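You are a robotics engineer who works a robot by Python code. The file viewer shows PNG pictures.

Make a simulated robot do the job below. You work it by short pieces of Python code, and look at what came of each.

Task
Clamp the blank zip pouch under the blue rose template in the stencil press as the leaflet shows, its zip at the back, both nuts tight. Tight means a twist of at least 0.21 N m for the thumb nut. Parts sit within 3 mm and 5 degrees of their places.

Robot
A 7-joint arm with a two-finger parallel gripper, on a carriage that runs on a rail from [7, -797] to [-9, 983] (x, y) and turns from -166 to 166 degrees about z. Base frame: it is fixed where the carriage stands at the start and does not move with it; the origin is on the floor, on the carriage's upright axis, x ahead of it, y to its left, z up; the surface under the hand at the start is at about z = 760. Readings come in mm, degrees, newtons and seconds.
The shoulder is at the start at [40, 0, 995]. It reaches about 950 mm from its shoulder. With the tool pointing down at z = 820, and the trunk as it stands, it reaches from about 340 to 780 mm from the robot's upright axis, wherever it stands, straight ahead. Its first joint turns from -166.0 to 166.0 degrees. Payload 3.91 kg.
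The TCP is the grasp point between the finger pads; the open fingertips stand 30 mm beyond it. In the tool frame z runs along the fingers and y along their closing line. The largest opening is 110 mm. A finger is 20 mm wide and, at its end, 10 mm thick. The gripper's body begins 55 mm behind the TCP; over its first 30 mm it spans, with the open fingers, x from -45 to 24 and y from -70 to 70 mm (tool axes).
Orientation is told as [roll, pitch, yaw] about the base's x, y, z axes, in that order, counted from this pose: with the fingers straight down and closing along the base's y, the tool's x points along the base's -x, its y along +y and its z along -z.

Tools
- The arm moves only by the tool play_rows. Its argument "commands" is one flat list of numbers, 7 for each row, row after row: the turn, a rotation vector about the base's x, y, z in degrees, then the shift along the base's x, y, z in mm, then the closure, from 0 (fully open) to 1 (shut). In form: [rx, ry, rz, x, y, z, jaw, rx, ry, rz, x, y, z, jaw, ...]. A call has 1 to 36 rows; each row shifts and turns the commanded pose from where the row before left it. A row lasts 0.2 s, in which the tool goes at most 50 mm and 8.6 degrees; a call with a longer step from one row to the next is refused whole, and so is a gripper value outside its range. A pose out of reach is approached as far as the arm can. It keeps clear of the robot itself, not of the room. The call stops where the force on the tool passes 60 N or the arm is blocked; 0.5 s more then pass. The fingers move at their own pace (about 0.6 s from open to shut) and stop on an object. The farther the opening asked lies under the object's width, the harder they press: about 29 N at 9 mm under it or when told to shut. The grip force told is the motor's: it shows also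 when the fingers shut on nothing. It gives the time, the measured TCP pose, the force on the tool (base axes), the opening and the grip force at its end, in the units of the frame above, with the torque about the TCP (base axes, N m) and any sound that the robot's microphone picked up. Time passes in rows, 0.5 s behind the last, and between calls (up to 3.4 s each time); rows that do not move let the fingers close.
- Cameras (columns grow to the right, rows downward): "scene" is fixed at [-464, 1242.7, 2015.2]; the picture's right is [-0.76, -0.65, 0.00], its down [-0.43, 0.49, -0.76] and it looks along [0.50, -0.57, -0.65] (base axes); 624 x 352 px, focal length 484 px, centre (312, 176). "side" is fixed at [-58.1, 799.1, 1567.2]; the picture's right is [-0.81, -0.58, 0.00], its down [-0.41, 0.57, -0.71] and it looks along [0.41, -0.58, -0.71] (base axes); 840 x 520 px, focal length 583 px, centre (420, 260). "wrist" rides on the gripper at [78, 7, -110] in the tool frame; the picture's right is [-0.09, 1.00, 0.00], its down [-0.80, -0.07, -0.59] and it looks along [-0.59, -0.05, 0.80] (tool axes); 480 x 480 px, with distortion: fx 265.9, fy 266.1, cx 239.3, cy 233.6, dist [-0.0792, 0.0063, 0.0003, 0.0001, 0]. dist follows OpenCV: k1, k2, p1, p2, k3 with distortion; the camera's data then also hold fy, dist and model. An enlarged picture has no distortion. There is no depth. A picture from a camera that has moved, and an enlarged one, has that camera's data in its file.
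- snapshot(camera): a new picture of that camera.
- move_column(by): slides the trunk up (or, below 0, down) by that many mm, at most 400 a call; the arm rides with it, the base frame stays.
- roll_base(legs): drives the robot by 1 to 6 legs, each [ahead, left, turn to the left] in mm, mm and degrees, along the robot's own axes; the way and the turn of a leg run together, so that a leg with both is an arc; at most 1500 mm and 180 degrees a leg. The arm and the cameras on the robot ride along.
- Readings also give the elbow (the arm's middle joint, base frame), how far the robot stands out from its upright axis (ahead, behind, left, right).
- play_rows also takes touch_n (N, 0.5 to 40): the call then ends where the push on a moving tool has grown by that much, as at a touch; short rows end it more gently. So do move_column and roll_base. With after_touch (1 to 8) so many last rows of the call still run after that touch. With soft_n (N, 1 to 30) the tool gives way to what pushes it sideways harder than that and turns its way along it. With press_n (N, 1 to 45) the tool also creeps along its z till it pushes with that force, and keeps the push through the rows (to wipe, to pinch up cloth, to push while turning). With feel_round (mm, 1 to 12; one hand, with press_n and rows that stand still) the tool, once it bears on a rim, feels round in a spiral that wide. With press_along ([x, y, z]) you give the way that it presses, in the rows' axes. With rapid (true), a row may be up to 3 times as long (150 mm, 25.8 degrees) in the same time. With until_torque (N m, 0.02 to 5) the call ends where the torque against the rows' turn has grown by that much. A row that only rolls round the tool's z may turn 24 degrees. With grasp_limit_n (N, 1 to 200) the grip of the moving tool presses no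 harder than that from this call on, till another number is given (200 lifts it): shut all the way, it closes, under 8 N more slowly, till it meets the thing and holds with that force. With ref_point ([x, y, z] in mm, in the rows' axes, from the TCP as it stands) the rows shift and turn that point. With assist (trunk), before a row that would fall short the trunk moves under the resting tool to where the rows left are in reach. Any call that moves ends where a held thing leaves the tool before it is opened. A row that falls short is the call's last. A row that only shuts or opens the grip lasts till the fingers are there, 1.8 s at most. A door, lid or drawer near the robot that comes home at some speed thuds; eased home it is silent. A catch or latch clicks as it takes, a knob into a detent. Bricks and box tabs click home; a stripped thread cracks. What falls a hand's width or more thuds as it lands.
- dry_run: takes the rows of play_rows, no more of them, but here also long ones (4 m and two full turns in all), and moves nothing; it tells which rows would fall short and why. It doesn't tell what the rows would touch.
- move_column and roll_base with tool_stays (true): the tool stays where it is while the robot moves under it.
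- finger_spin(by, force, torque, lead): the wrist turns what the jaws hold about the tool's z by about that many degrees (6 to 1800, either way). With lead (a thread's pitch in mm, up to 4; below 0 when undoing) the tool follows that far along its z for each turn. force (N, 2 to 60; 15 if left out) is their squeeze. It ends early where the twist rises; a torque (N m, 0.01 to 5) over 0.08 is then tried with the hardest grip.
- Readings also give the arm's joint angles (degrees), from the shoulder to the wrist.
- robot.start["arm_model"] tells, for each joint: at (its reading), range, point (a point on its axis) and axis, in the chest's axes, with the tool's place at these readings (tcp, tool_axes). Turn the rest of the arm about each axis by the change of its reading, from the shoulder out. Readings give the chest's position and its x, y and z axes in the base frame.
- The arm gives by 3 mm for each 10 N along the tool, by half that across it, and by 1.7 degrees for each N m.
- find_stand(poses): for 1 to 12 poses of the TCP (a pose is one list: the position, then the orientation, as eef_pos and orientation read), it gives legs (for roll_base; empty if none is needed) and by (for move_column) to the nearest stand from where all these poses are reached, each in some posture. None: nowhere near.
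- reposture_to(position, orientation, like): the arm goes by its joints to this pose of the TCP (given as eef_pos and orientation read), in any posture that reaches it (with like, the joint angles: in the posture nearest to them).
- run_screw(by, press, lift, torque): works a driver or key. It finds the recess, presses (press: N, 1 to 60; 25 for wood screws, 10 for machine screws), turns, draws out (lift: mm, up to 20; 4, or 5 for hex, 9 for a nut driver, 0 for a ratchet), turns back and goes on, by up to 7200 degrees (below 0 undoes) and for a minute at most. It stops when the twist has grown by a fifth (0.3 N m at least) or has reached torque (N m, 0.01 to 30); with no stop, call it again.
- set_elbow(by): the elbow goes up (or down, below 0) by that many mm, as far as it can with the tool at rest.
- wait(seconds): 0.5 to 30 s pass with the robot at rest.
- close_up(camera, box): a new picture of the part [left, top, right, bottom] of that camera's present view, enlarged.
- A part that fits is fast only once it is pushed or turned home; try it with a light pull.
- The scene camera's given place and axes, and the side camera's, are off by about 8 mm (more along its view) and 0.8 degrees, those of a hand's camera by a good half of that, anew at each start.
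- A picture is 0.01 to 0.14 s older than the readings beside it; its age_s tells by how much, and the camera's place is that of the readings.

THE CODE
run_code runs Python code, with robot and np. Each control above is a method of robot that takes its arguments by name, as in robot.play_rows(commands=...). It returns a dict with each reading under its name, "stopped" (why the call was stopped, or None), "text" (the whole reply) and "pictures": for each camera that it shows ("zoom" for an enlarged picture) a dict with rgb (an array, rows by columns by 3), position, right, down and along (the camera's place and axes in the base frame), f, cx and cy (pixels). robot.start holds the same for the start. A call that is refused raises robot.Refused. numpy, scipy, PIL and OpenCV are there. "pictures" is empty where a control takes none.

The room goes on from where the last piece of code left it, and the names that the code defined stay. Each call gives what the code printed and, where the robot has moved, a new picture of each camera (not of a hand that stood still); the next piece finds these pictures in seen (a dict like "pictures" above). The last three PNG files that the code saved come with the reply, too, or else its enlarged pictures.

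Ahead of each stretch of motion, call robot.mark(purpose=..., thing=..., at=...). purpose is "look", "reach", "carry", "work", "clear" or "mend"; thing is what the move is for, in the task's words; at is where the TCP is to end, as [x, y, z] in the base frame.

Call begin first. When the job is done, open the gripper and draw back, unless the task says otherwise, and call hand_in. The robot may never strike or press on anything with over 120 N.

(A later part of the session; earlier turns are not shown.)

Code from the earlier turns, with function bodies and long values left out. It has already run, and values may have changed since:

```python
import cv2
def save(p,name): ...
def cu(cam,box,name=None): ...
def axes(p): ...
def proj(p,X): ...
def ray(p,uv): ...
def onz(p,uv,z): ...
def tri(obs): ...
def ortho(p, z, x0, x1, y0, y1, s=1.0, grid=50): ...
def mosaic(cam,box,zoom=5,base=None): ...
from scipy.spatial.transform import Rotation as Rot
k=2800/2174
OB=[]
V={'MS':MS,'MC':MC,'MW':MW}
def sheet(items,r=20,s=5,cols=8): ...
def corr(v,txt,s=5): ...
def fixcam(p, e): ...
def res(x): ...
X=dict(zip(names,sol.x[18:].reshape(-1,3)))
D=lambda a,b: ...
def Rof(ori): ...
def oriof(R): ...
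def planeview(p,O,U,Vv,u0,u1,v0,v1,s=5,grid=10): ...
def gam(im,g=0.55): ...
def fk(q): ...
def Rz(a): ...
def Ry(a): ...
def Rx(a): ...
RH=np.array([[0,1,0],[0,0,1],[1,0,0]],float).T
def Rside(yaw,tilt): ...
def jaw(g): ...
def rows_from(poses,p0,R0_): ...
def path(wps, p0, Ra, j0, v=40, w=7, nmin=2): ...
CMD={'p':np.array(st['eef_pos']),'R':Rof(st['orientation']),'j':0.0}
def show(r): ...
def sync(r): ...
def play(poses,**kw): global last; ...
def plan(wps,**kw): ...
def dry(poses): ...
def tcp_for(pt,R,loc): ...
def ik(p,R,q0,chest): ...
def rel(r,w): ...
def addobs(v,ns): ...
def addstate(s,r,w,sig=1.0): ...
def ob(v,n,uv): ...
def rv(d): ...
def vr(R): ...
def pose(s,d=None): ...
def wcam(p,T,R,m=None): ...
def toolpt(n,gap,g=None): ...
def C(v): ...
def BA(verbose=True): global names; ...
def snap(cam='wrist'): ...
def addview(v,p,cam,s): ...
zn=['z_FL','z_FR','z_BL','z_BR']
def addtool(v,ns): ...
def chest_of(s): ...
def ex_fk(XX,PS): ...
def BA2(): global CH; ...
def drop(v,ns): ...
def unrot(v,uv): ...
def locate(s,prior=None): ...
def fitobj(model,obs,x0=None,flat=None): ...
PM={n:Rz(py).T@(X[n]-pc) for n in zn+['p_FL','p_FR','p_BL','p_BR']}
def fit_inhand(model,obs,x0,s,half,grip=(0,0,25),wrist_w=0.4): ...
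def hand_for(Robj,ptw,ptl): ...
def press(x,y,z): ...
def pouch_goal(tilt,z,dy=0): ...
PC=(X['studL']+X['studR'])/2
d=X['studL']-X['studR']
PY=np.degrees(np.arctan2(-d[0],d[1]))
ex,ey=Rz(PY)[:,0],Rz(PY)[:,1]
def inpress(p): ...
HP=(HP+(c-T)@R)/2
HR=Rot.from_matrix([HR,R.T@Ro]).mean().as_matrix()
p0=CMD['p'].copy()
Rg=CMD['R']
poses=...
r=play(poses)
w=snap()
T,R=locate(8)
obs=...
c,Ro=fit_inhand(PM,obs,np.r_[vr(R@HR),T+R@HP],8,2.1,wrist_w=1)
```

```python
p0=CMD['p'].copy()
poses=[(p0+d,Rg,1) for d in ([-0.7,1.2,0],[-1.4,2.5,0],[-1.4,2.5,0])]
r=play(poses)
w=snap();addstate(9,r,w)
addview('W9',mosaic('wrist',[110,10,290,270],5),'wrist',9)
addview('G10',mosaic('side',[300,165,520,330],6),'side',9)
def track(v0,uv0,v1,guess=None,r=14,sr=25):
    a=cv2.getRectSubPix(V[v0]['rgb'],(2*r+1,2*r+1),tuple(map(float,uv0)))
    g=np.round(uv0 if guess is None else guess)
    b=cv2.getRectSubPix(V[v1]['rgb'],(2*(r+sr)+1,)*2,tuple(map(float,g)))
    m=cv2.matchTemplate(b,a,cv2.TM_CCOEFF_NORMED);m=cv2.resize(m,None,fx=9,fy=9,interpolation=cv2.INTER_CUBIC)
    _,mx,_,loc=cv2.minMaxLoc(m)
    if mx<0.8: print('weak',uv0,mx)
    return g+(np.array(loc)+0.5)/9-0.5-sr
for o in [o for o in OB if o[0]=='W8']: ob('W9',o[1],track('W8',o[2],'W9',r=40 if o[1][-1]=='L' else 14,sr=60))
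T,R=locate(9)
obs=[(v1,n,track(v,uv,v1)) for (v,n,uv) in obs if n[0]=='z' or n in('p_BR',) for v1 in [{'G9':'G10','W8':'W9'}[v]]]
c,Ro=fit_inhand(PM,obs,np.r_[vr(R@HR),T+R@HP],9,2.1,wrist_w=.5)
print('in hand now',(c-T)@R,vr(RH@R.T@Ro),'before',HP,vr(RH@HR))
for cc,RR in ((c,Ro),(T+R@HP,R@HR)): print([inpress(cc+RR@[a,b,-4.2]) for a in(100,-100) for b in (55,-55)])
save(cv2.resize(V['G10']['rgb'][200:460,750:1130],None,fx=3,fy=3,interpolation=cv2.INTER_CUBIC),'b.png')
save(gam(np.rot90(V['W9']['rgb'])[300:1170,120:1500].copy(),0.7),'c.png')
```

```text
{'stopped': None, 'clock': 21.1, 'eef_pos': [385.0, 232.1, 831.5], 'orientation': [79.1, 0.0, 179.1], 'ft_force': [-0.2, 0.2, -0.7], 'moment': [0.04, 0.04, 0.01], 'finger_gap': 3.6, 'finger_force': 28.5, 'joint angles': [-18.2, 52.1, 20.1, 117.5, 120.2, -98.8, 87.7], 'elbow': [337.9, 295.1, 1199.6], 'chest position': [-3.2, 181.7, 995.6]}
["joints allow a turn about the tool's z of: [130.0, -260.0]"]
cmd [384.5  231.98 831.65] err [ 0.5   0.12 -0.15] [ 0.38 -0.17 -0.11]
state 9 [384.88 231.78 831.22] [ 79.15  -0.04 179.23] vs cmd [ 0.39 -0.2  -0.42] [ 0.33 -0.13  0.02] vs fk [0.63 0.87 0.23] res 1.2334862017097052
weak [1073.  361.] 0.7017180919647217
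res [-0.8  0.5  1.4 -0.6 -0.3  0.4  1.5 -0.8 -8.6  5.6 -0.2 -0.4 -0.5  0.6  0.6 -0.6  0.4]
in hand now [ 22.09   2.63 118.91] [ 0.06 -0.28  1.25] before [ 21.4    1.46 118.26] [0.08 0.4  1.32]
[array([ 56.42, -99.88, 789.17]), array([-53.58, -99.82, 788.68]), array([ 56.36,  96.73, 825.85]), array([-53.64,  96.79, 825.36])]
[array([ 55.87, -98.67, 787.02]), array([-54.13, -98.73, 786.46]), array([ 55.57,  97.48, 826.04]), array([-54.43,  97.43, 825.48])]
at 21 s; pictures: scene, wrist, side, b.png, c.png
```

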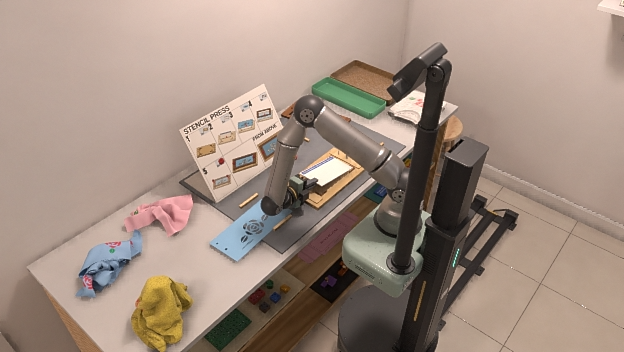

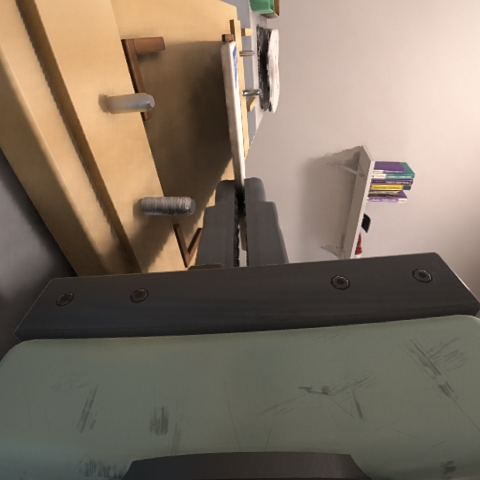

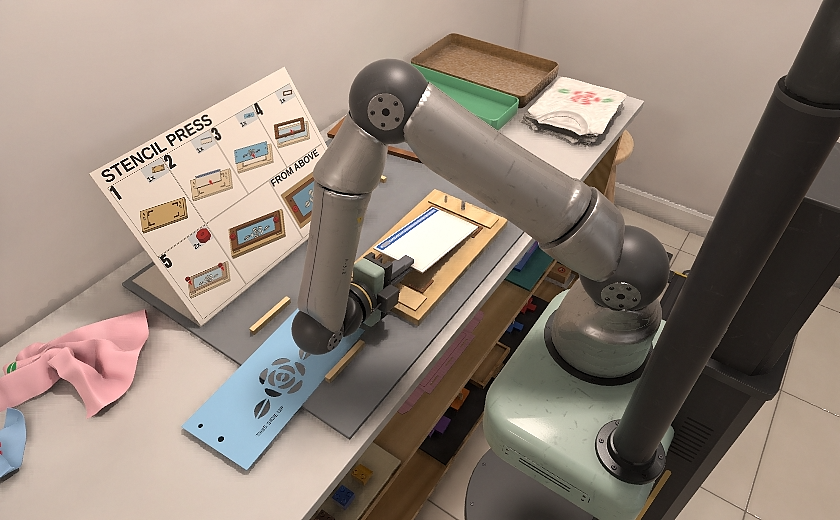

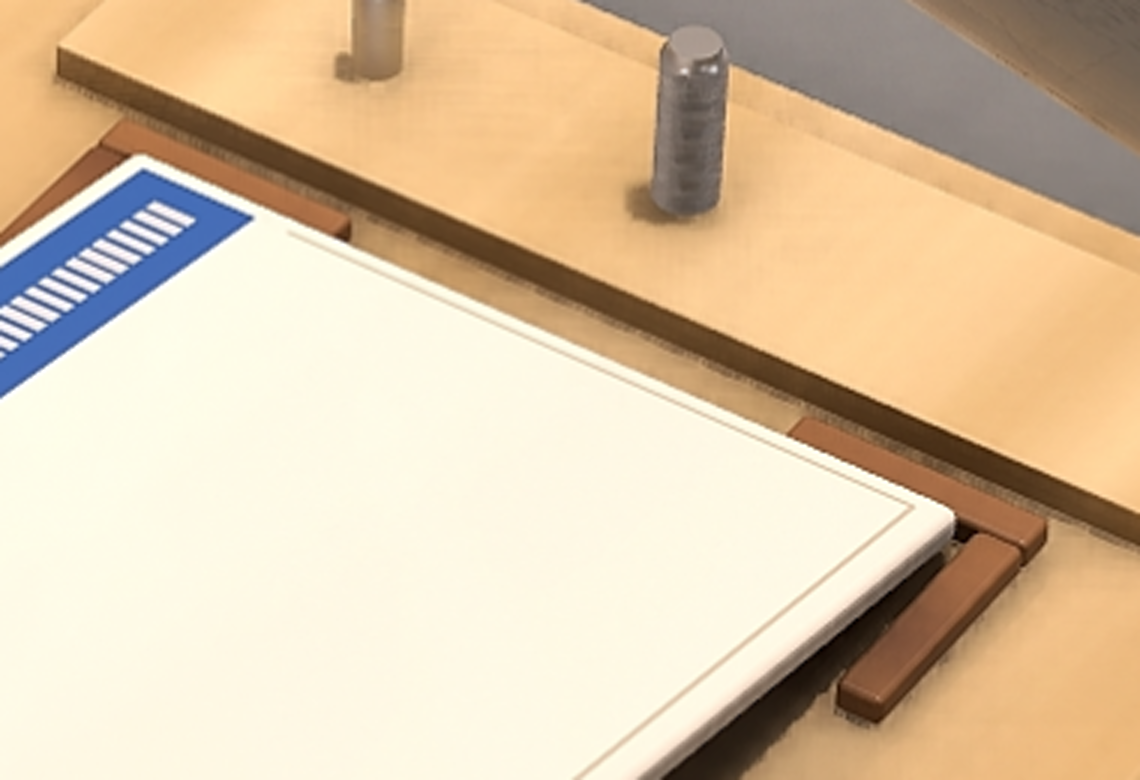

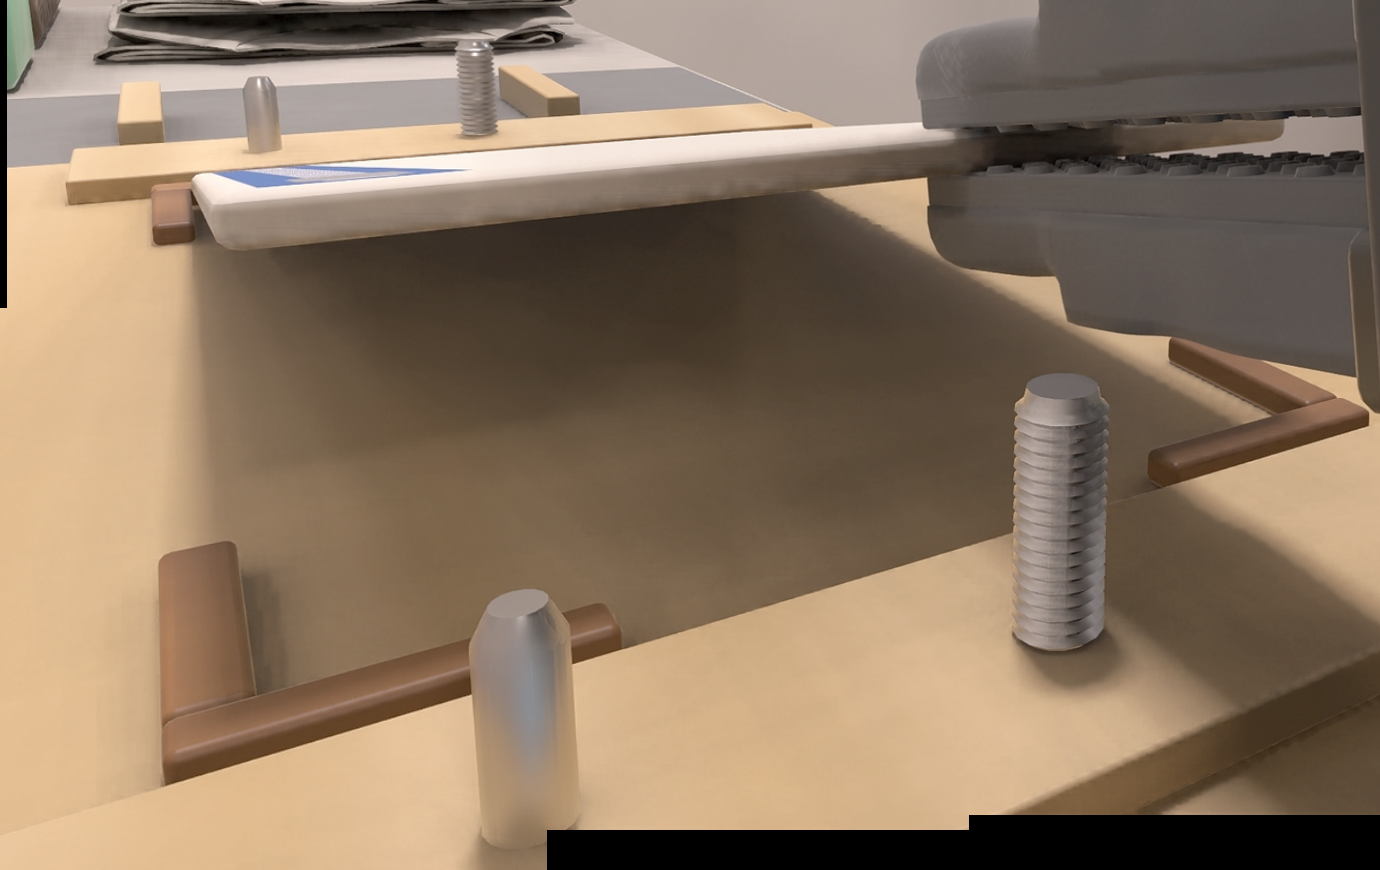

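```python
p0=CMD['p'].copy()
r=play([(p0+d,Rg,1) for d in ([-1.0,0,-0.8],[-1.0,0,-0.8])])
w=snap();addstate(10,r,w)
addview('W10',mosaic('wrist',[110,10,290,270],5),'wrist',10)
addview('G11',mosaic('side',[300,165,520,330],6),'side',10)
for o in [o for o in OB if o[0]=='W9']: ob('W10',o[1],track('W9',o[2],'W10',r=40 if o[1][-1]=='L' else 14,sr=60))
T,R=locate(10)
obs=[(v1,n,track(v,uv,v1)) for (v,n,uv) in obs if n[0]=='z' for v1 in [{'G10':'G11','W9':'W10'}[v]]]
c,Ro=fit_inhand(PM,obs,np.r_[vr(R@HR),T+R@HP],10,2.1,wrist_w=.5)
print('in hand now',(c-T)@R,vr(RH@R.T@Ro),'before',HP,vr(RH@HR))
for cc,RR in ((c,Ro),(T+R@HP,R@HR)): print([inpress(cc+RR@[a,b,-4.2]) for a in(100,-100) for b in (55,-55)])
save(cv2.resize(V['G11']['rgb'][200:460,750:1130],None,fx=3,fy=3,interpolation=cv2.INTER_CUBIC),'b.png')
```

```text
{'stopped': None, 'clock': 21.8, 'eef_pos': [384.2, 230.8, 830.8], 'orientation': [79.1, 0.0, 179.1], 'ft_force': [-0.5, 0.7, 0.2], 'moment': [0.05, 0.01, 0.01], 'finger_gap': 3.6, 'finger_force': 29.2, 'joint angles': [-18.3, 52.1, 20.1, 117.7, 120.3, -98.7, 87.9], 'elbow': [337.9, 295.1, 1199.6], 'chest position': [-3.1, 181.7, 995.6]}
["joints allow a turn about the tool's z of: [130.0, -260.0]"]
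cmd [383.5  231.98 830.85] err [ 0.7  -1.18 -0.05] [ 0.38 -0.17 -0.11]
state 10 [383.36 231.52 831.06] [ 79.12  -0.04 179.23] vs cmd [-0.14 -0.46  0.22] [ 0.36 -0.13  0.01] vs fk [0.55 0.51 0.43] res 1.4008910431288806
res [-1.5  0.5  1.1 -0.6 -0.5  0.7  1.1 -0.4  0.3 -0.2 -0.2  0.3  0.2 -0.4 -0.1]
in hand now [ 22.1    2.41 118.57] [ 0.18 -0.16  1.23] before [ 21.4    1.46 118.26] [0.08 0.4  1.32]
[array([ 54.86, -99.73, 788.67]), array([-55.14, -99.59, 787.97]), array([ 54.88,  96.78, 825.86]), array([-55.12,  96.92, 825.16])]
[array([ 54.31, -98.91, 786.77]), array([-55.69, -98.95, 786.21]), array([ 54.03,  97.23, 825.88]), array([-55.96,  97.18, 825.31])]
at 22 s; pictures: scene, wrist, side, b.png
```

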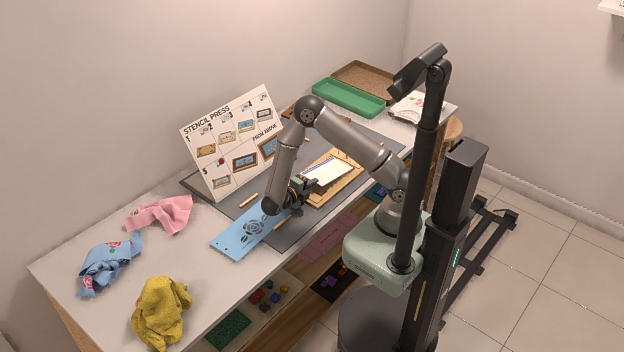

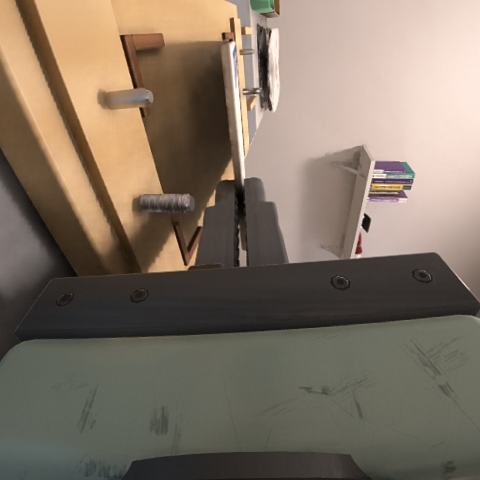

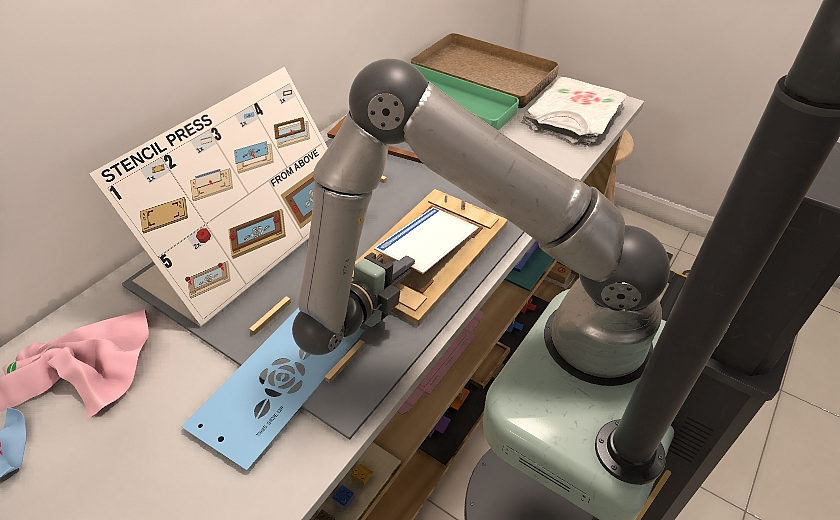

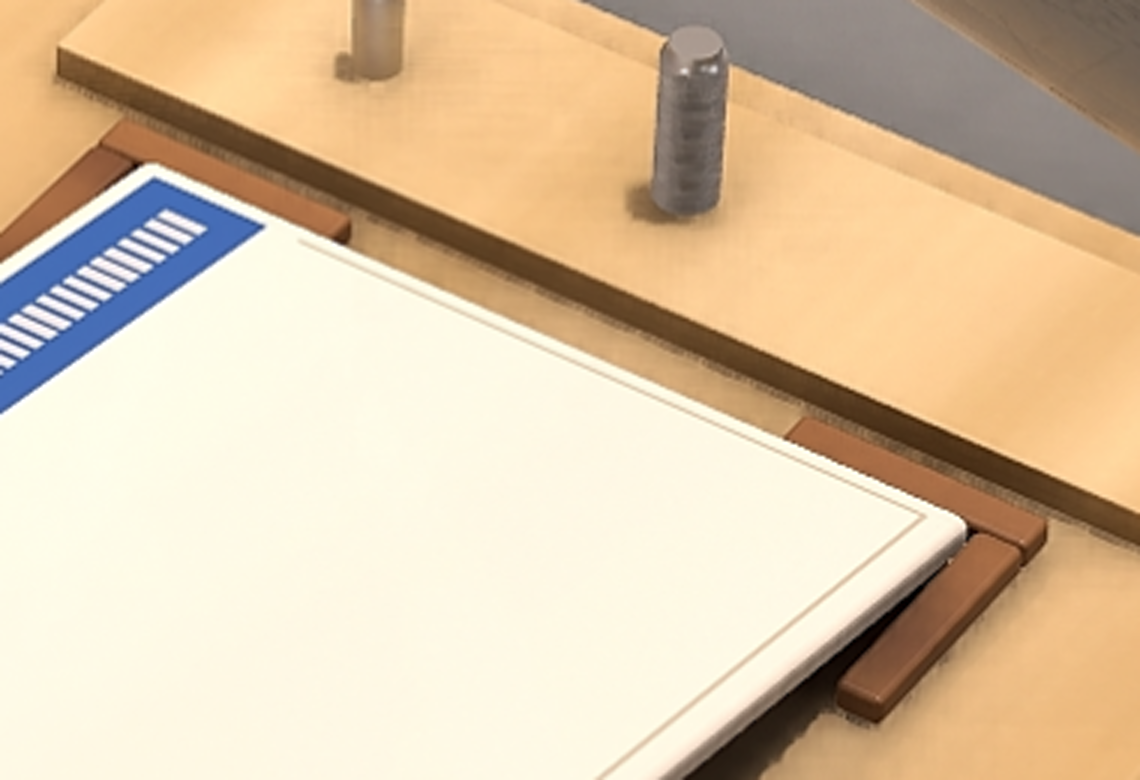

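```python
p0=CMD['p'].copy();padl=np.array([0,-14,18.5]);pad0=p0+Rg@padl
def steep(a): return rv(ex*a)@Rg
poses=[(p0,Rg,jaw(28))]
n=9;vel=np.minimum(1,np.minimum(np.arange(n)+1,n-np.arange(n))/3.);ts=np.cumsum(vel)/vel.sum()
for t in ts:
    R_=steep(34*t);poses.append((tcp_for(pad0+t*(-0.3*ey+[0,0,-5.5]),R_,padl),R_,jaw(28)))
print(poses[-1][1][:,2],[inpress(p+R_@[0,-24,30]) for p,R_,j in poses[::3]])
robot.mark(purpose='carry',thing='blank zip pouch',at=poses[-1][0].tolist())
r=play(poses)
w=snap();addstate(11,r,w)
addview('W11',mosaic('wrist',[90,10,420,260],4),'wrist',11)
addview('G12',mosaic('side',[300,165,520,330],6),'side',11)
save(V['G12'],'a.png');save(gam(np.rot90(V['W11']['rgb']).copy(),0.7),'b.png')
```

```text
[-0.02 -0.71 -0.7 ] [array([-20.17,  90.52, 801.77]), array([-20.17,  92.58, 798.77]), array([-20.17,  96.05, 795.  ]), array([-20.17,  98.51, 793.01])]
{'stopped': None, 'clock': 24.3, 'eef_pos': [383.4, 219.0, 829.7], 'orientation': [45.5, -0.7, 179.2], 'ft_force': [-0.1, 0.0, -1.0], 'moment': [0.01, -0.02, 0.0], 'finger_gap': 27.7, 'finger_force': 0.2, 'joint angles': [-1.3, 35.9, 30.6, 127.5, 121.0, -70.7, 78.3], 'elbow': [287.6, 209.1, 1280.8], 'chest position': [-3.1, 181.6, 994.9]}
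["joints allow a turn about the tool's z of: [100.0, -260.0]"]
cmd [383.6  219.42 831.15] err [-0.2  -0.42 -1.45] [-0.01 -0.15 -0.32]
at 24 s; pictures: scene, wrist, side, a.png, b.png
```

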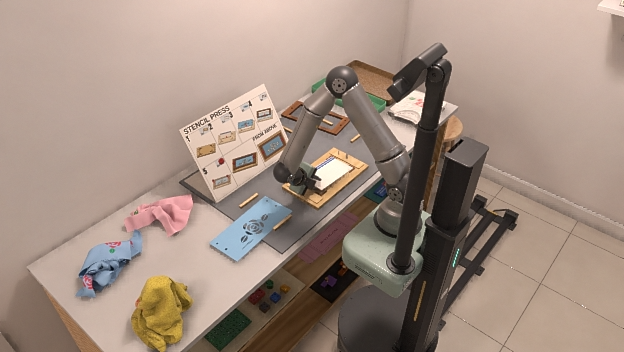

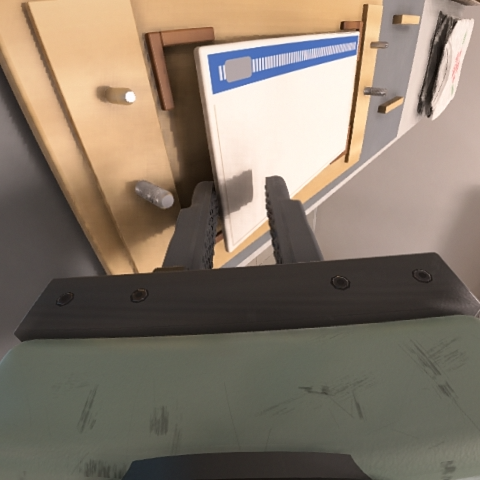

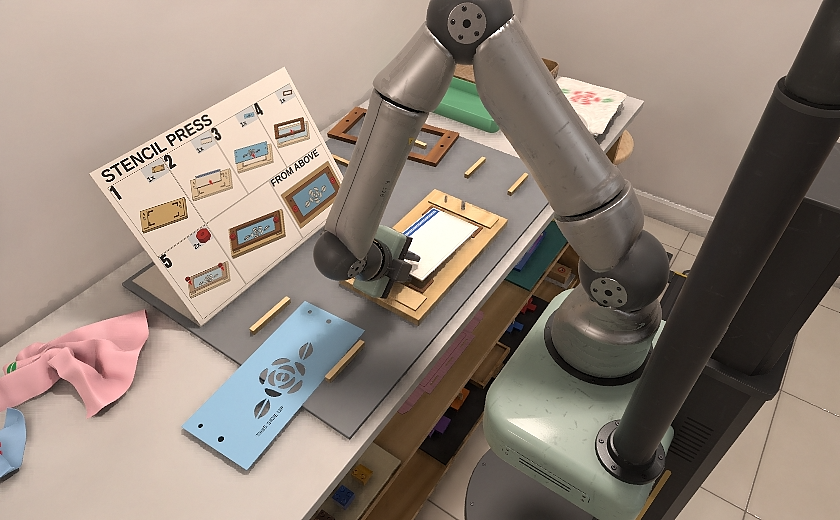

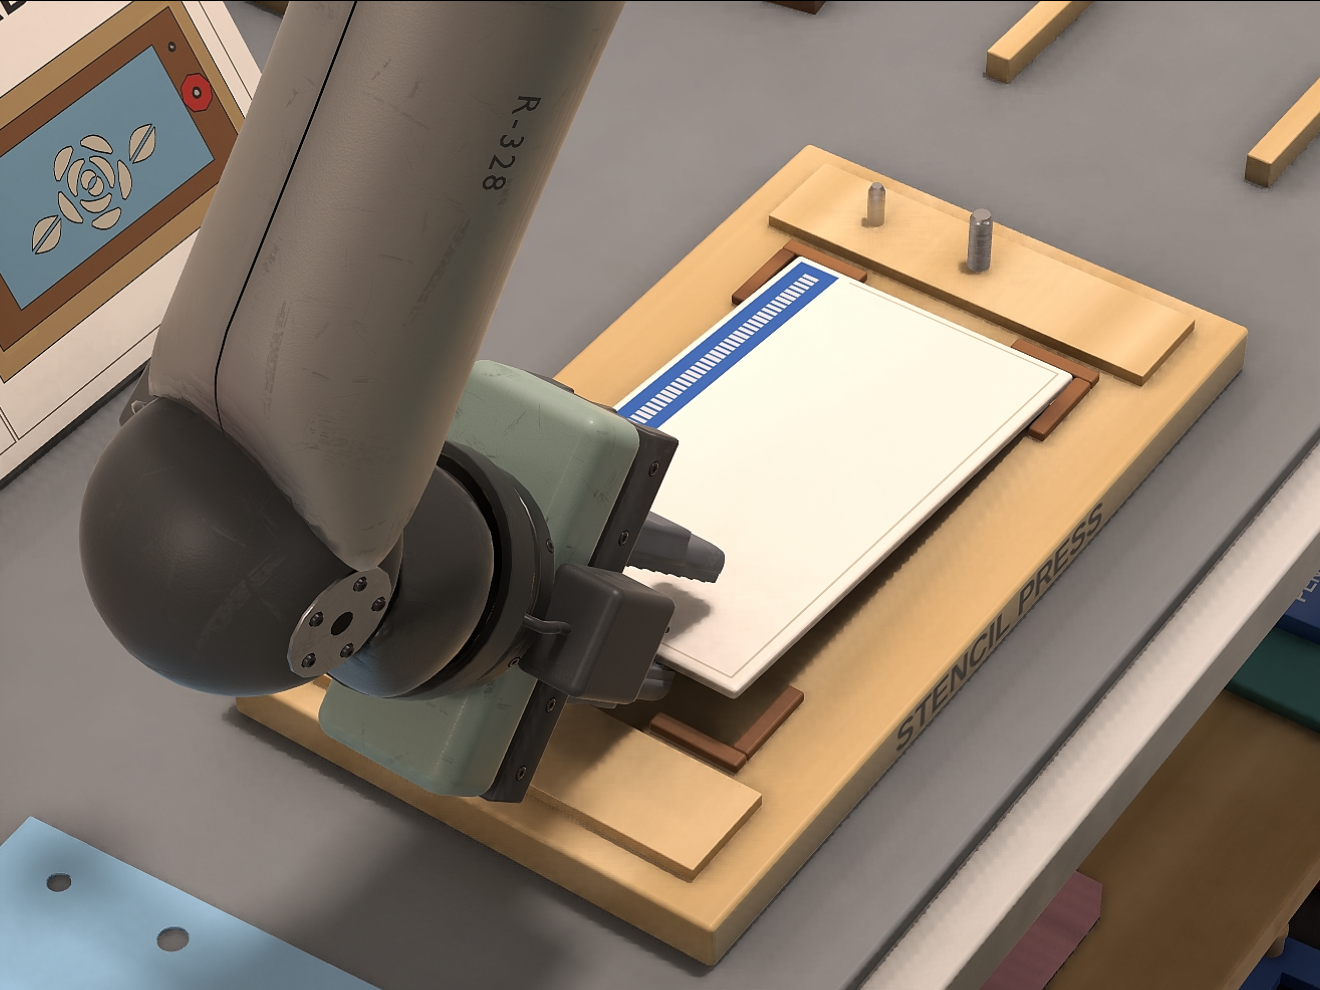

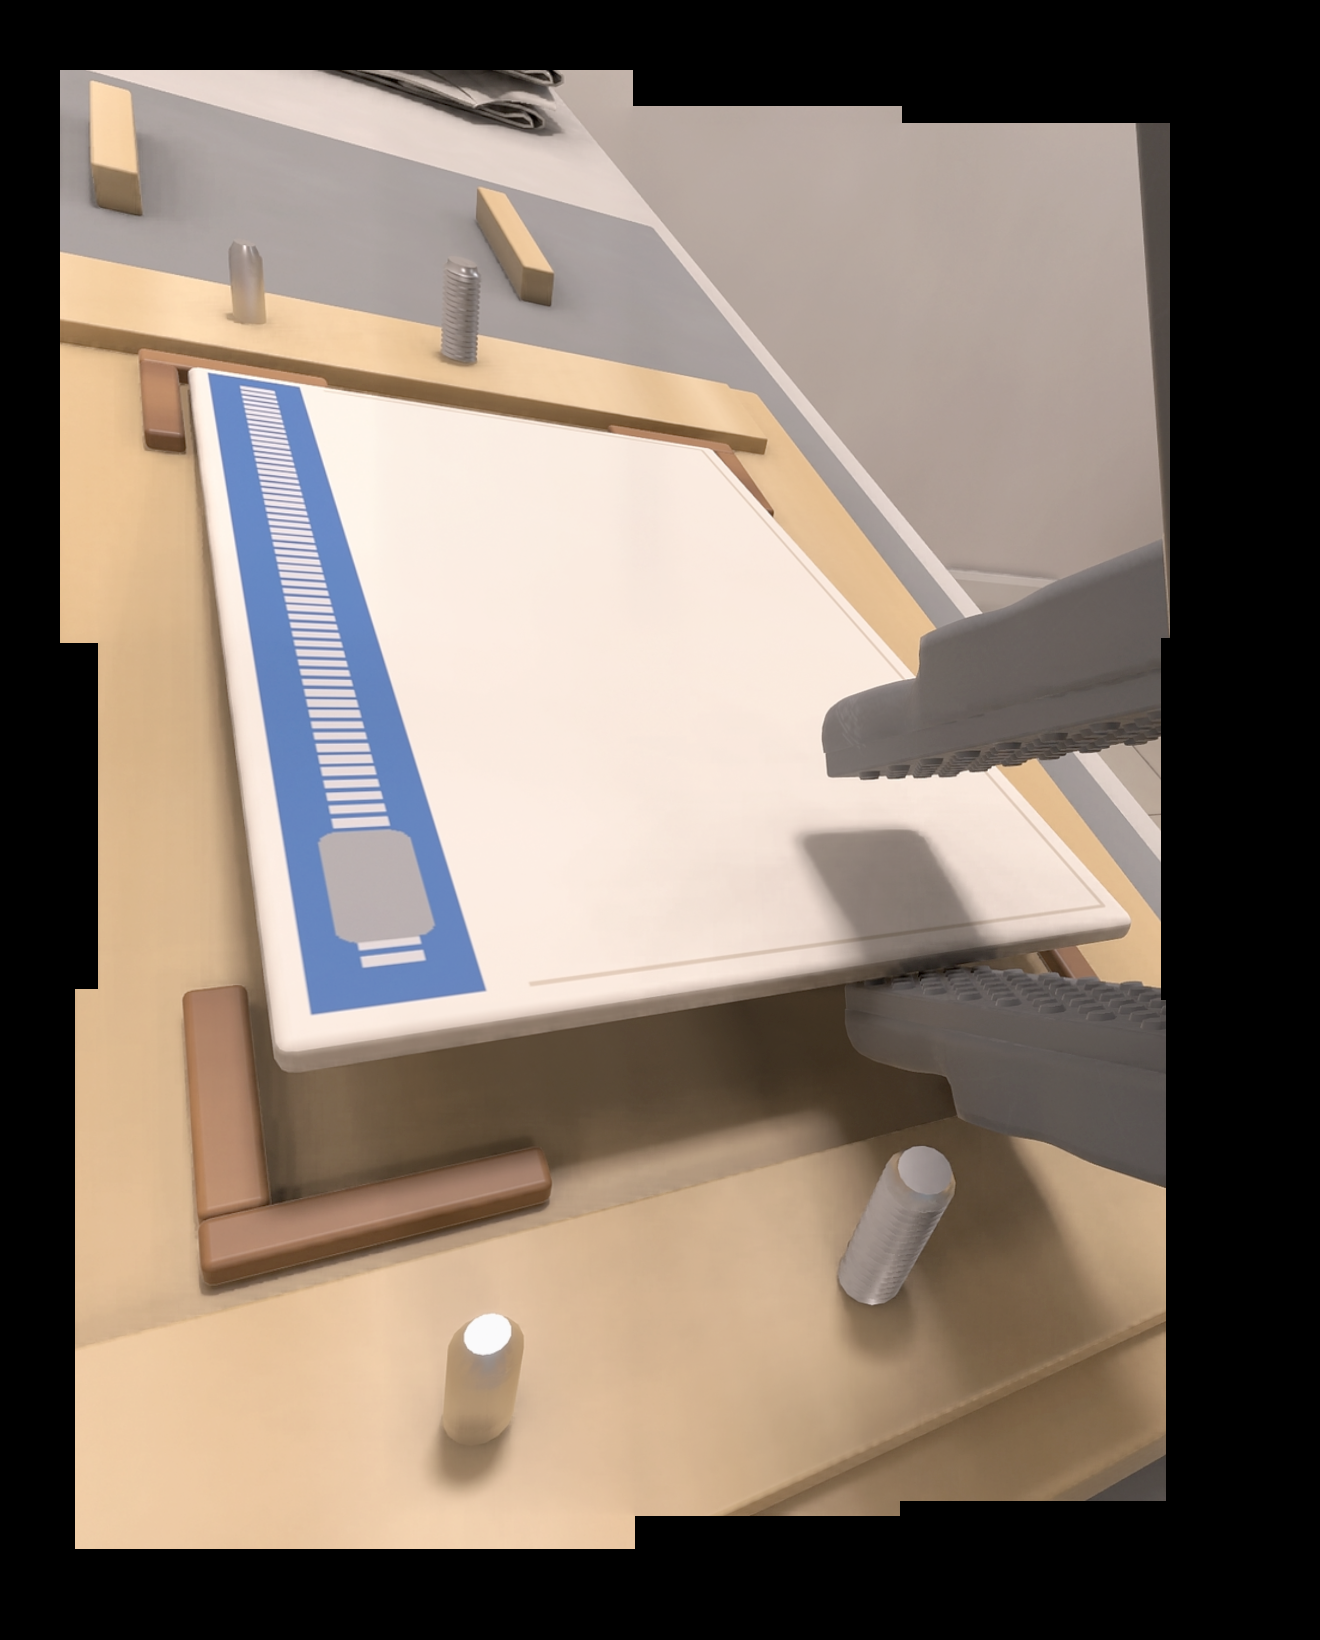

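```python
for n,uv in {'studL':(924,1170.5),'pinL':(488,1334.5),'studR':(461.5,261),'pinR':(244,243.5),'lR_Fi':(767,438)}.items(): ob('W11',n,unrot('W11',uv))
T,R=locate(11)
obs=[('G12',n,track(v,uv,'G12')) for (v,n,uv) in obs if v=='G11' and n in('z_BL','z_BR')]+[('G12','p_FR',np.array([736,692.])),('G12','p_BR',np.array([1073,376.]))]
obs+=[('W11',n,unrot('W11',uv)) for n,uv in zip(zn,[(310.5,1014.5),(486.5,990),(207,373),(299.5,387.5)])]
c,Ro=fitobj(PM,obs,np.r_[vr(Ro),c])
print([inpress(c+Ro@[a,b,-4.2]) for a in(100,-100) for b in (55,-55)],inpress(T+R@[0,-24,30]),inpress(T+R@[0,-14,30]))
```

```text
state 11 [383.54 219.94 831.47] [ 45.61  -0.57 179.33] vs cmd [-0.06  0.52  0.32] [-0.12 -0.28 -0.19] vs fk [ 0.67  0.51 -0.08] res 1.3356960171629937
fit res [-0.2  0.5  0.2 -0.  -1.8  0.1 -0.  -0.5  0.9  1.7 -0.7 -1.1  0.2  0.6 -0.2 -0.9]
[array([  55.06, -100.98,  787.07]), array([ -54.93, -100.92,  785.84]), array([ 54.96,  98.02, 807.  ]), array([-55.03,  98.09, 805.77])] [-20.06  98.95 793.34] [-20.13  91.95 800.48]
at 24 s; pictures: none, as the robot has not moved
```

```python
tl=np.array([0,-14,30.]);tip0=CMD['p']+CMD['R']@tl
poses=[]
for t in [0.1,0.27,0.45,0.63,0.82,1.0]:
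    R_=steep(34+11*t);poses.append((tcp_for(tip0+t*(10.8*ey+[0,0,-1.5]),R_,tl),R_,jaw(28)))
robot.mark(purpose='clear',thing='blank zip pouch',at=poses[-1][0].tolist())
r=play(poses)
w=snap();addstate(12,r,w)
addview('W12',mosaic('wrist',[90,10,440,260],4),'wrist',12)
addview('G13',mosaic('side',[300,165,520,330],6),'side',12)
save(V['G13'],'a.png');save(gam(np.rot90(V['W12']['rgb']).copy(),0.7),'b.png')
```

```text
{'stopped': None, 'clock': 26.0, 'eef_pos': [384.6, 222.5, 831.1], 'orientation': [34.6, -1.1, 179.4], 'ft_force': [0.3, 0.3, -0.2], 'moment': [0.01, -0.01, -0.01], 'finger_gap': 27.6, 'finger_force': 0.0, 'joint angles': [5.2, 31.7, 33.7, 129.5, 123.9, -60.8, 72.5], 'elbow': [261.3, 183.1, 1304.4], 'chest position': [-3.2, 181.6, 995.0]}
["joints allow a turn about the tool's z of: [110.0, -260.0]"]
cmd [383.56 224.09 831.29] err [ 1.04 -1.59 -0.19] [-0.11  0.09 -0.3 ]
at 26 s; pictures: scene, wrist, side, a.png, b.png
```

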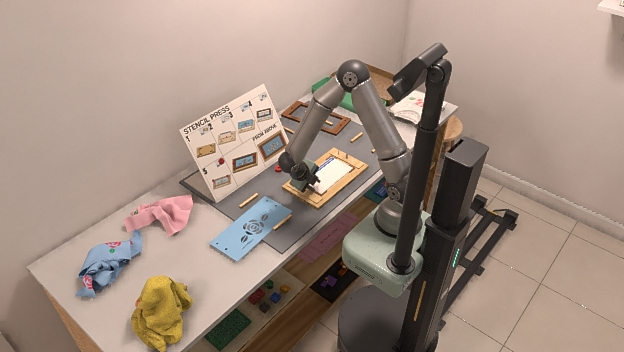

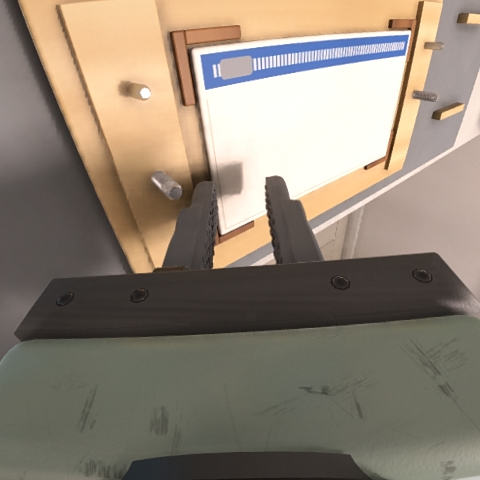

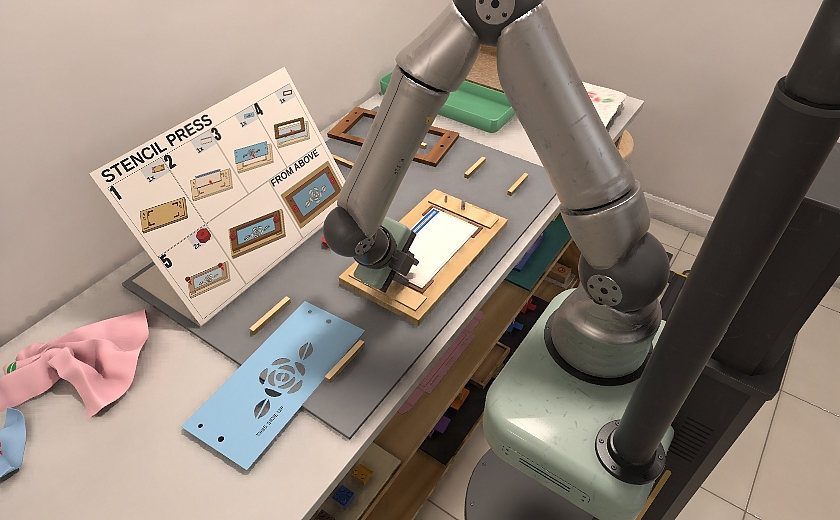

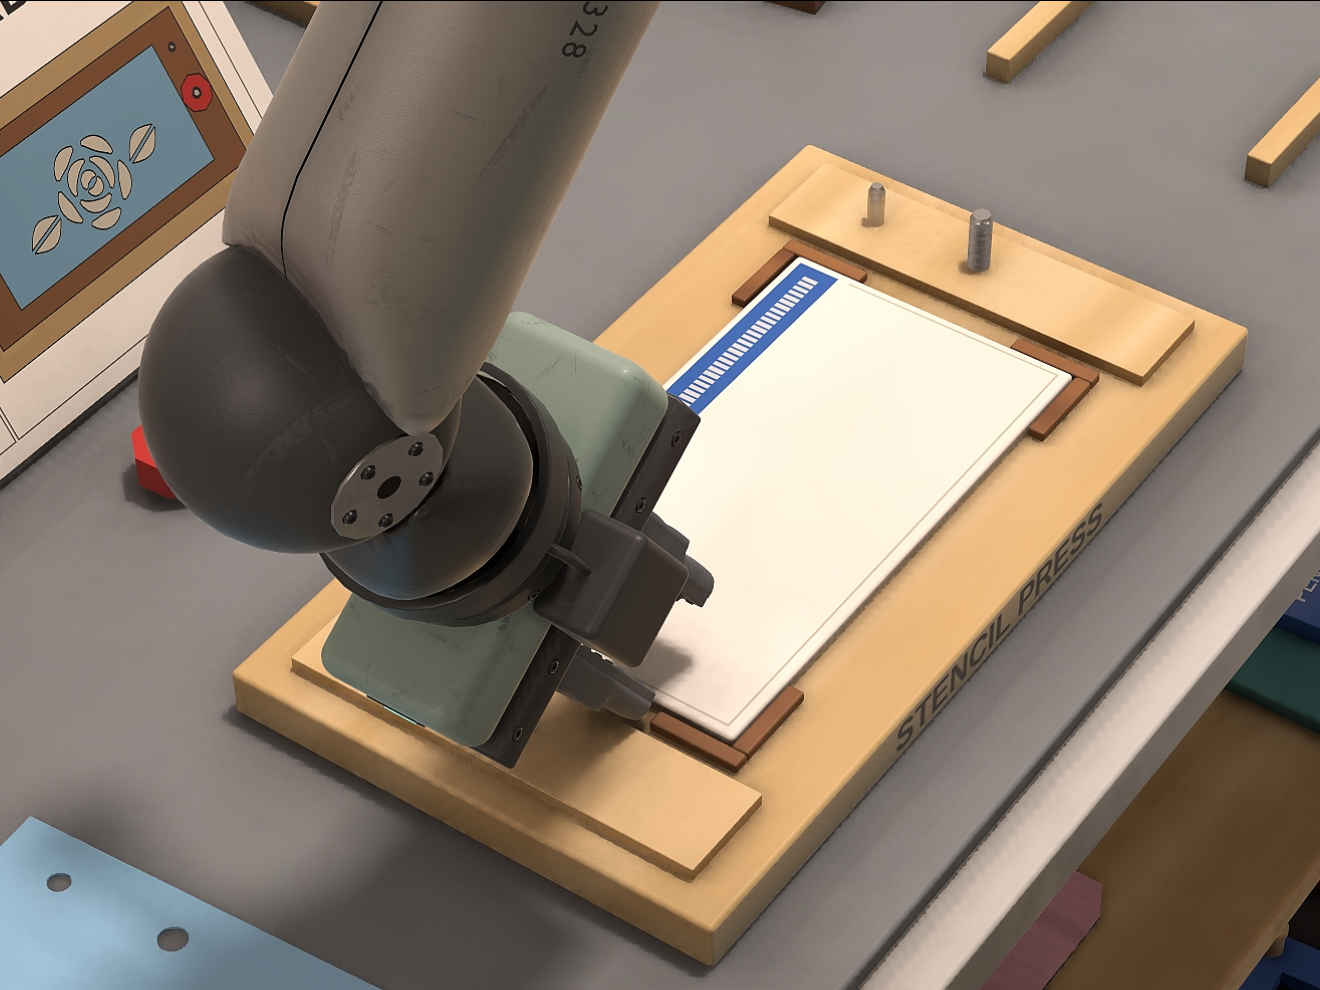

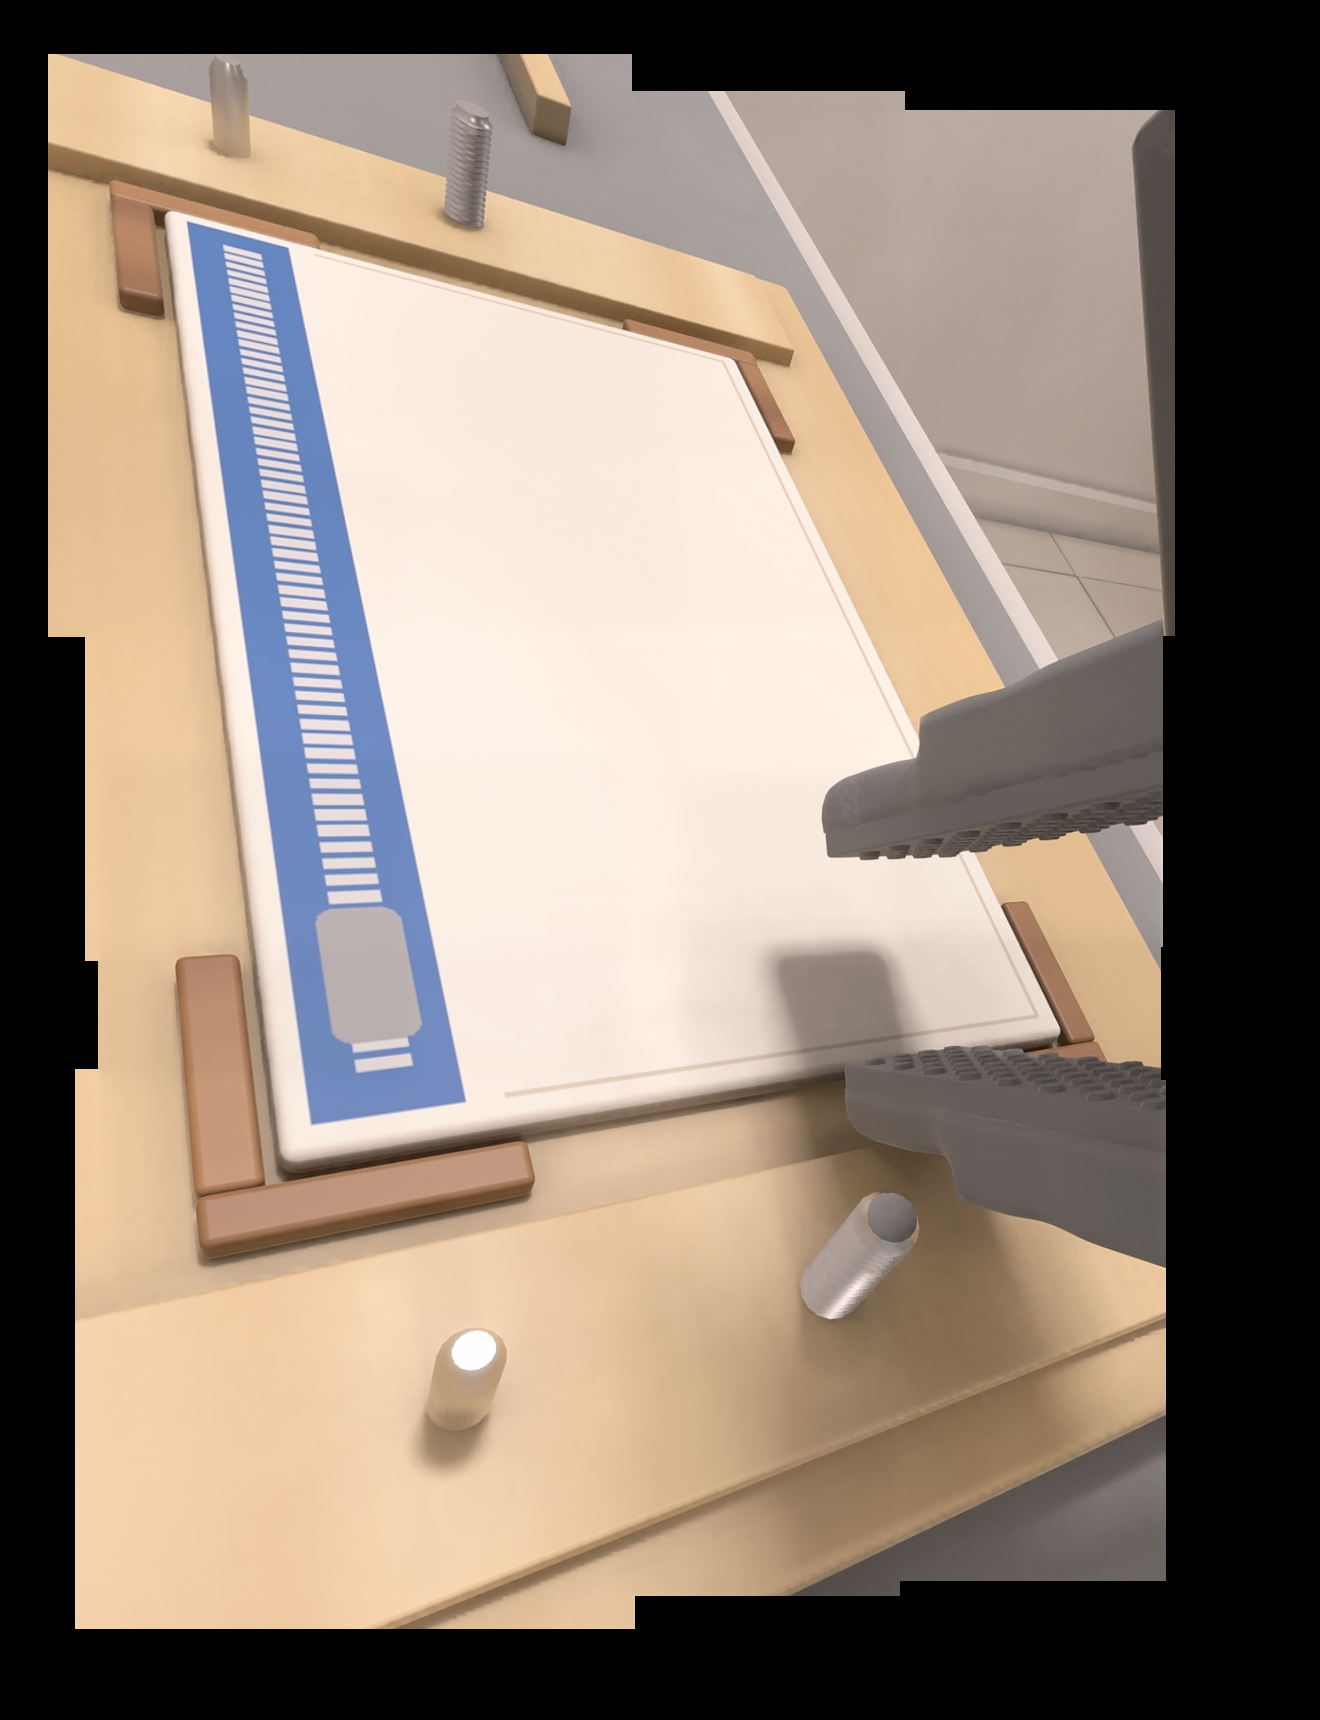

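```python
for n,uv in {'studL':(892,1217),'pinL':(474,1350),'studR':(471.5,109),'pinR':(226.5,60),'lR_Fi':(794,351)}.items(): ob('W12',n,unrot('W12',uv))
BA2()
PC=(X['studL']+X['studR'])/2;d=X['studL']-X['studR'];PY=np.degrees(np.arctan2(-d[0],d[1]));ex,ey=Rz(PY)[:,0],Rz(PY)[:,1];print(PC,PY,X['lR_Bi'],inpress(X['pinL']),inpress(X['pinR']))
obs=[('G13',n,track(v,uv,'G13')) for (v,n,uv) in obs if v=='G12' and n in('z_BL','z_BR')]+[('G13','p_FR',np.array([731,741.])),('G13','p_BR',np.array([1072,376.]))]
obs+=[('W12',n,unrot('W12',uv)) for n,uv in zip(zn,[(310.5,1125),(466.5,1101.5),(186,221),(288,247.5)])]
c,Ro=fitobj(PM,obs,np.r_[vr(Ro),c])
print([inpress(c+Ro@[a,b,0]) for a in(100,-100) for b in (55,-55)])
tn=[n for n in X if n[:2]=='t_']
tc=(X['t_bR']+X['t_bL'])/2;d=X['t_bL']-X['t_bR'];ty=np.degrees(np.arctan2(-d[0],d[1]))
TM={n:Rz(ty).T@(X[n]-tc) for n in tn};print(tc,ty,TM)
print('bar',onz(C('MS'),np.array([[874,1152],[891,1162],[1028,1017],[1011,1008]])*k,781.5))
print('table edge',onz(C('MS'),np.array([[784,1706],[1060,1385],[1500,852],[1800,492]])*k,759.6),'mat',X['m_FL'],X['m_FR'])
save(ortho(C('MS'),759.6,220,420,380,760,3.5,grid=20),'a.png')
```

```text
state 0 [ 485.57   72.07 1082.85] [ 0.02 -0.08 -0.14  0.07 -1.63  0.05] [ 0.04  0.08 -0.03 -1.44  0.01 -0.33]
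state 1 [ 483.73  253.38 1082.73] [-0.01 -0.08 -0.17  0.43 -0.52  0.73] [-0.09  0.   -0.02 -0.69 -0.92 -1.05]
state 2 [ 260.53 -192.34  869.87] [-0.01  0.05 -0.06 -0.27 -0.24  0.17] [-0.01  0.05 -0.02 -0.78 -0.26 -1.09]
state 3 [ 280.25 -191.97  795.87] [ 0.04 -0.1  -0.07  0.55  0.63  0.67] [ 0.02  0.06  0.02 -0.73  0.16 -0.71]
state 4 [ 301.47 -195.03  793.56] [ 0.06 -0.11 -0.09 -1.43 -0.13 -0.24] [-0.07  0.05 -0.   -1.44 -0.58 -0.12]
state 5 [ 307.11 -195.39  792.34] [ 0.02 -0.02 -0.05 -0.19  0.01 -0.16] [-0.02  0.01  0.03  0.28  0.3  -0.13]
state 6 [ 306.61 -194.34  841.4 ] [ 0.02 -0.11 -0.08  0.01 -0.74  0.2 ] [-0.01 -0.02 -0.04 -1.26 -0.58  0.82]
state 7 [382.65 232.18 843.88] [-0.08 -0.01 -0.13 -0.25 -0.22  0.28] [-0.07  0.01 -0.08 -0.82 -0.04  0.06]
state 8 [385.2  229.28 831.62] [ 0.02  0.01  0.02  0.1   0.18 -0.08] [-0.01  0.01 -0.04 -0.35 -0.78 -0.48]
state 9 [384.81 231.79 831.3 ] [-0.02  0.    0.05 -0.19 -0.31 -0.2 ] [-0.13  0.05  0.02 -0.43 -1.   -1.39]
state 10 [383.27 231.48 831.12] [-0.01  0.03  0.05 -0.93  0.68  0.32] [ 0.08  0.01  0.   -0.57 -1.12 -0.09]
state 11 [383.43 219.81 831.41] [-0.09 -0.05  0.05  0.03  0.81  1.71] [-0.01 -0.07 -0.02 -0.01  0.68  0.17]
state 12 [384.02 223.14 831.17] [ 0.11  0.07  0.02 -0.58  0.64  0.07] [-0.13 -0.05 -0.01  0.39 -2.02 -0.59]
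cost 128.02452967090142 769 {'side': array([0.19, 0.22, 0.34, 1.74, 1.19, 6.77]), 'scene': array([ -0.45,   0.34,  -0.35,  10.56,  -3.99, -12.73])} {'mount': array([-0.47, -0.48, -0.11, -5.26, -2.79,  1.  ]), 'nom': array([-0.15, -0.07,  0.08,  0.07,  0.52, -0.28]), 'pad': array([ 9.67, 29.79,  0.85]), 'scr': array([ 23.36, -64.29,  45.94,  25.18])}
[403.81 116.54 814.37] 0.44620062656372894 [479.72   5.03 791.73] [ 42.01 130.   807.81] [  42.03 -130.09  807.75]
fit res [-1.1  0.6 -0.8 -0.2 -0.5  0.4  0.3 -0.5  0.6  1.1 -0.2 -1.3  0.2  0.8 -0.3 -0.3]
[array([  54.96, -100.76,  791.65]), array([ -55.04, -100.7 ,  790.68]), array([ 55.07,  99.24, 790.87]), array([-54.93,  99.3 , 789.9 ])]
[437.72 486.83 770.25] 4.083090983558321 {'t_sR': array([  42.  , -130.02,   -0.  ]), 't_bR': array([  -0.  , -130.01,   -0.01]), 't_BR': array([  65.74, -145.91,    0.04]), 't_FR': array([ -65.82, -145.73,    0.03]), 't_sL': array([ 42.  , 129.99,   0.01]), 't_bL': array([ -0.  , 130.01,   0.01]), 't_BL': array([ 65.46, 145.98,   0.  ]), 't_FL': array([-65.83, 146.14,   0.01])}
bar [[369.55 451.5  781.5 ]
 [360.68 451.14 781.5 ]
 [361.39 362.02 781.5 ]
 [370.43 362.47 781.5 ]]
table edge [[ 254.48  630.94  759.6 ]
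 [ 251.58  480.46  759.6 ]
 [ 252.1   146.52  759.6 ]
 [ 251.32 -178.83  759.6 ]] mat [276.79 504.26 765.91] [ 283.74 -276.84  765.91]
at 26 s; pictures: a.png
```

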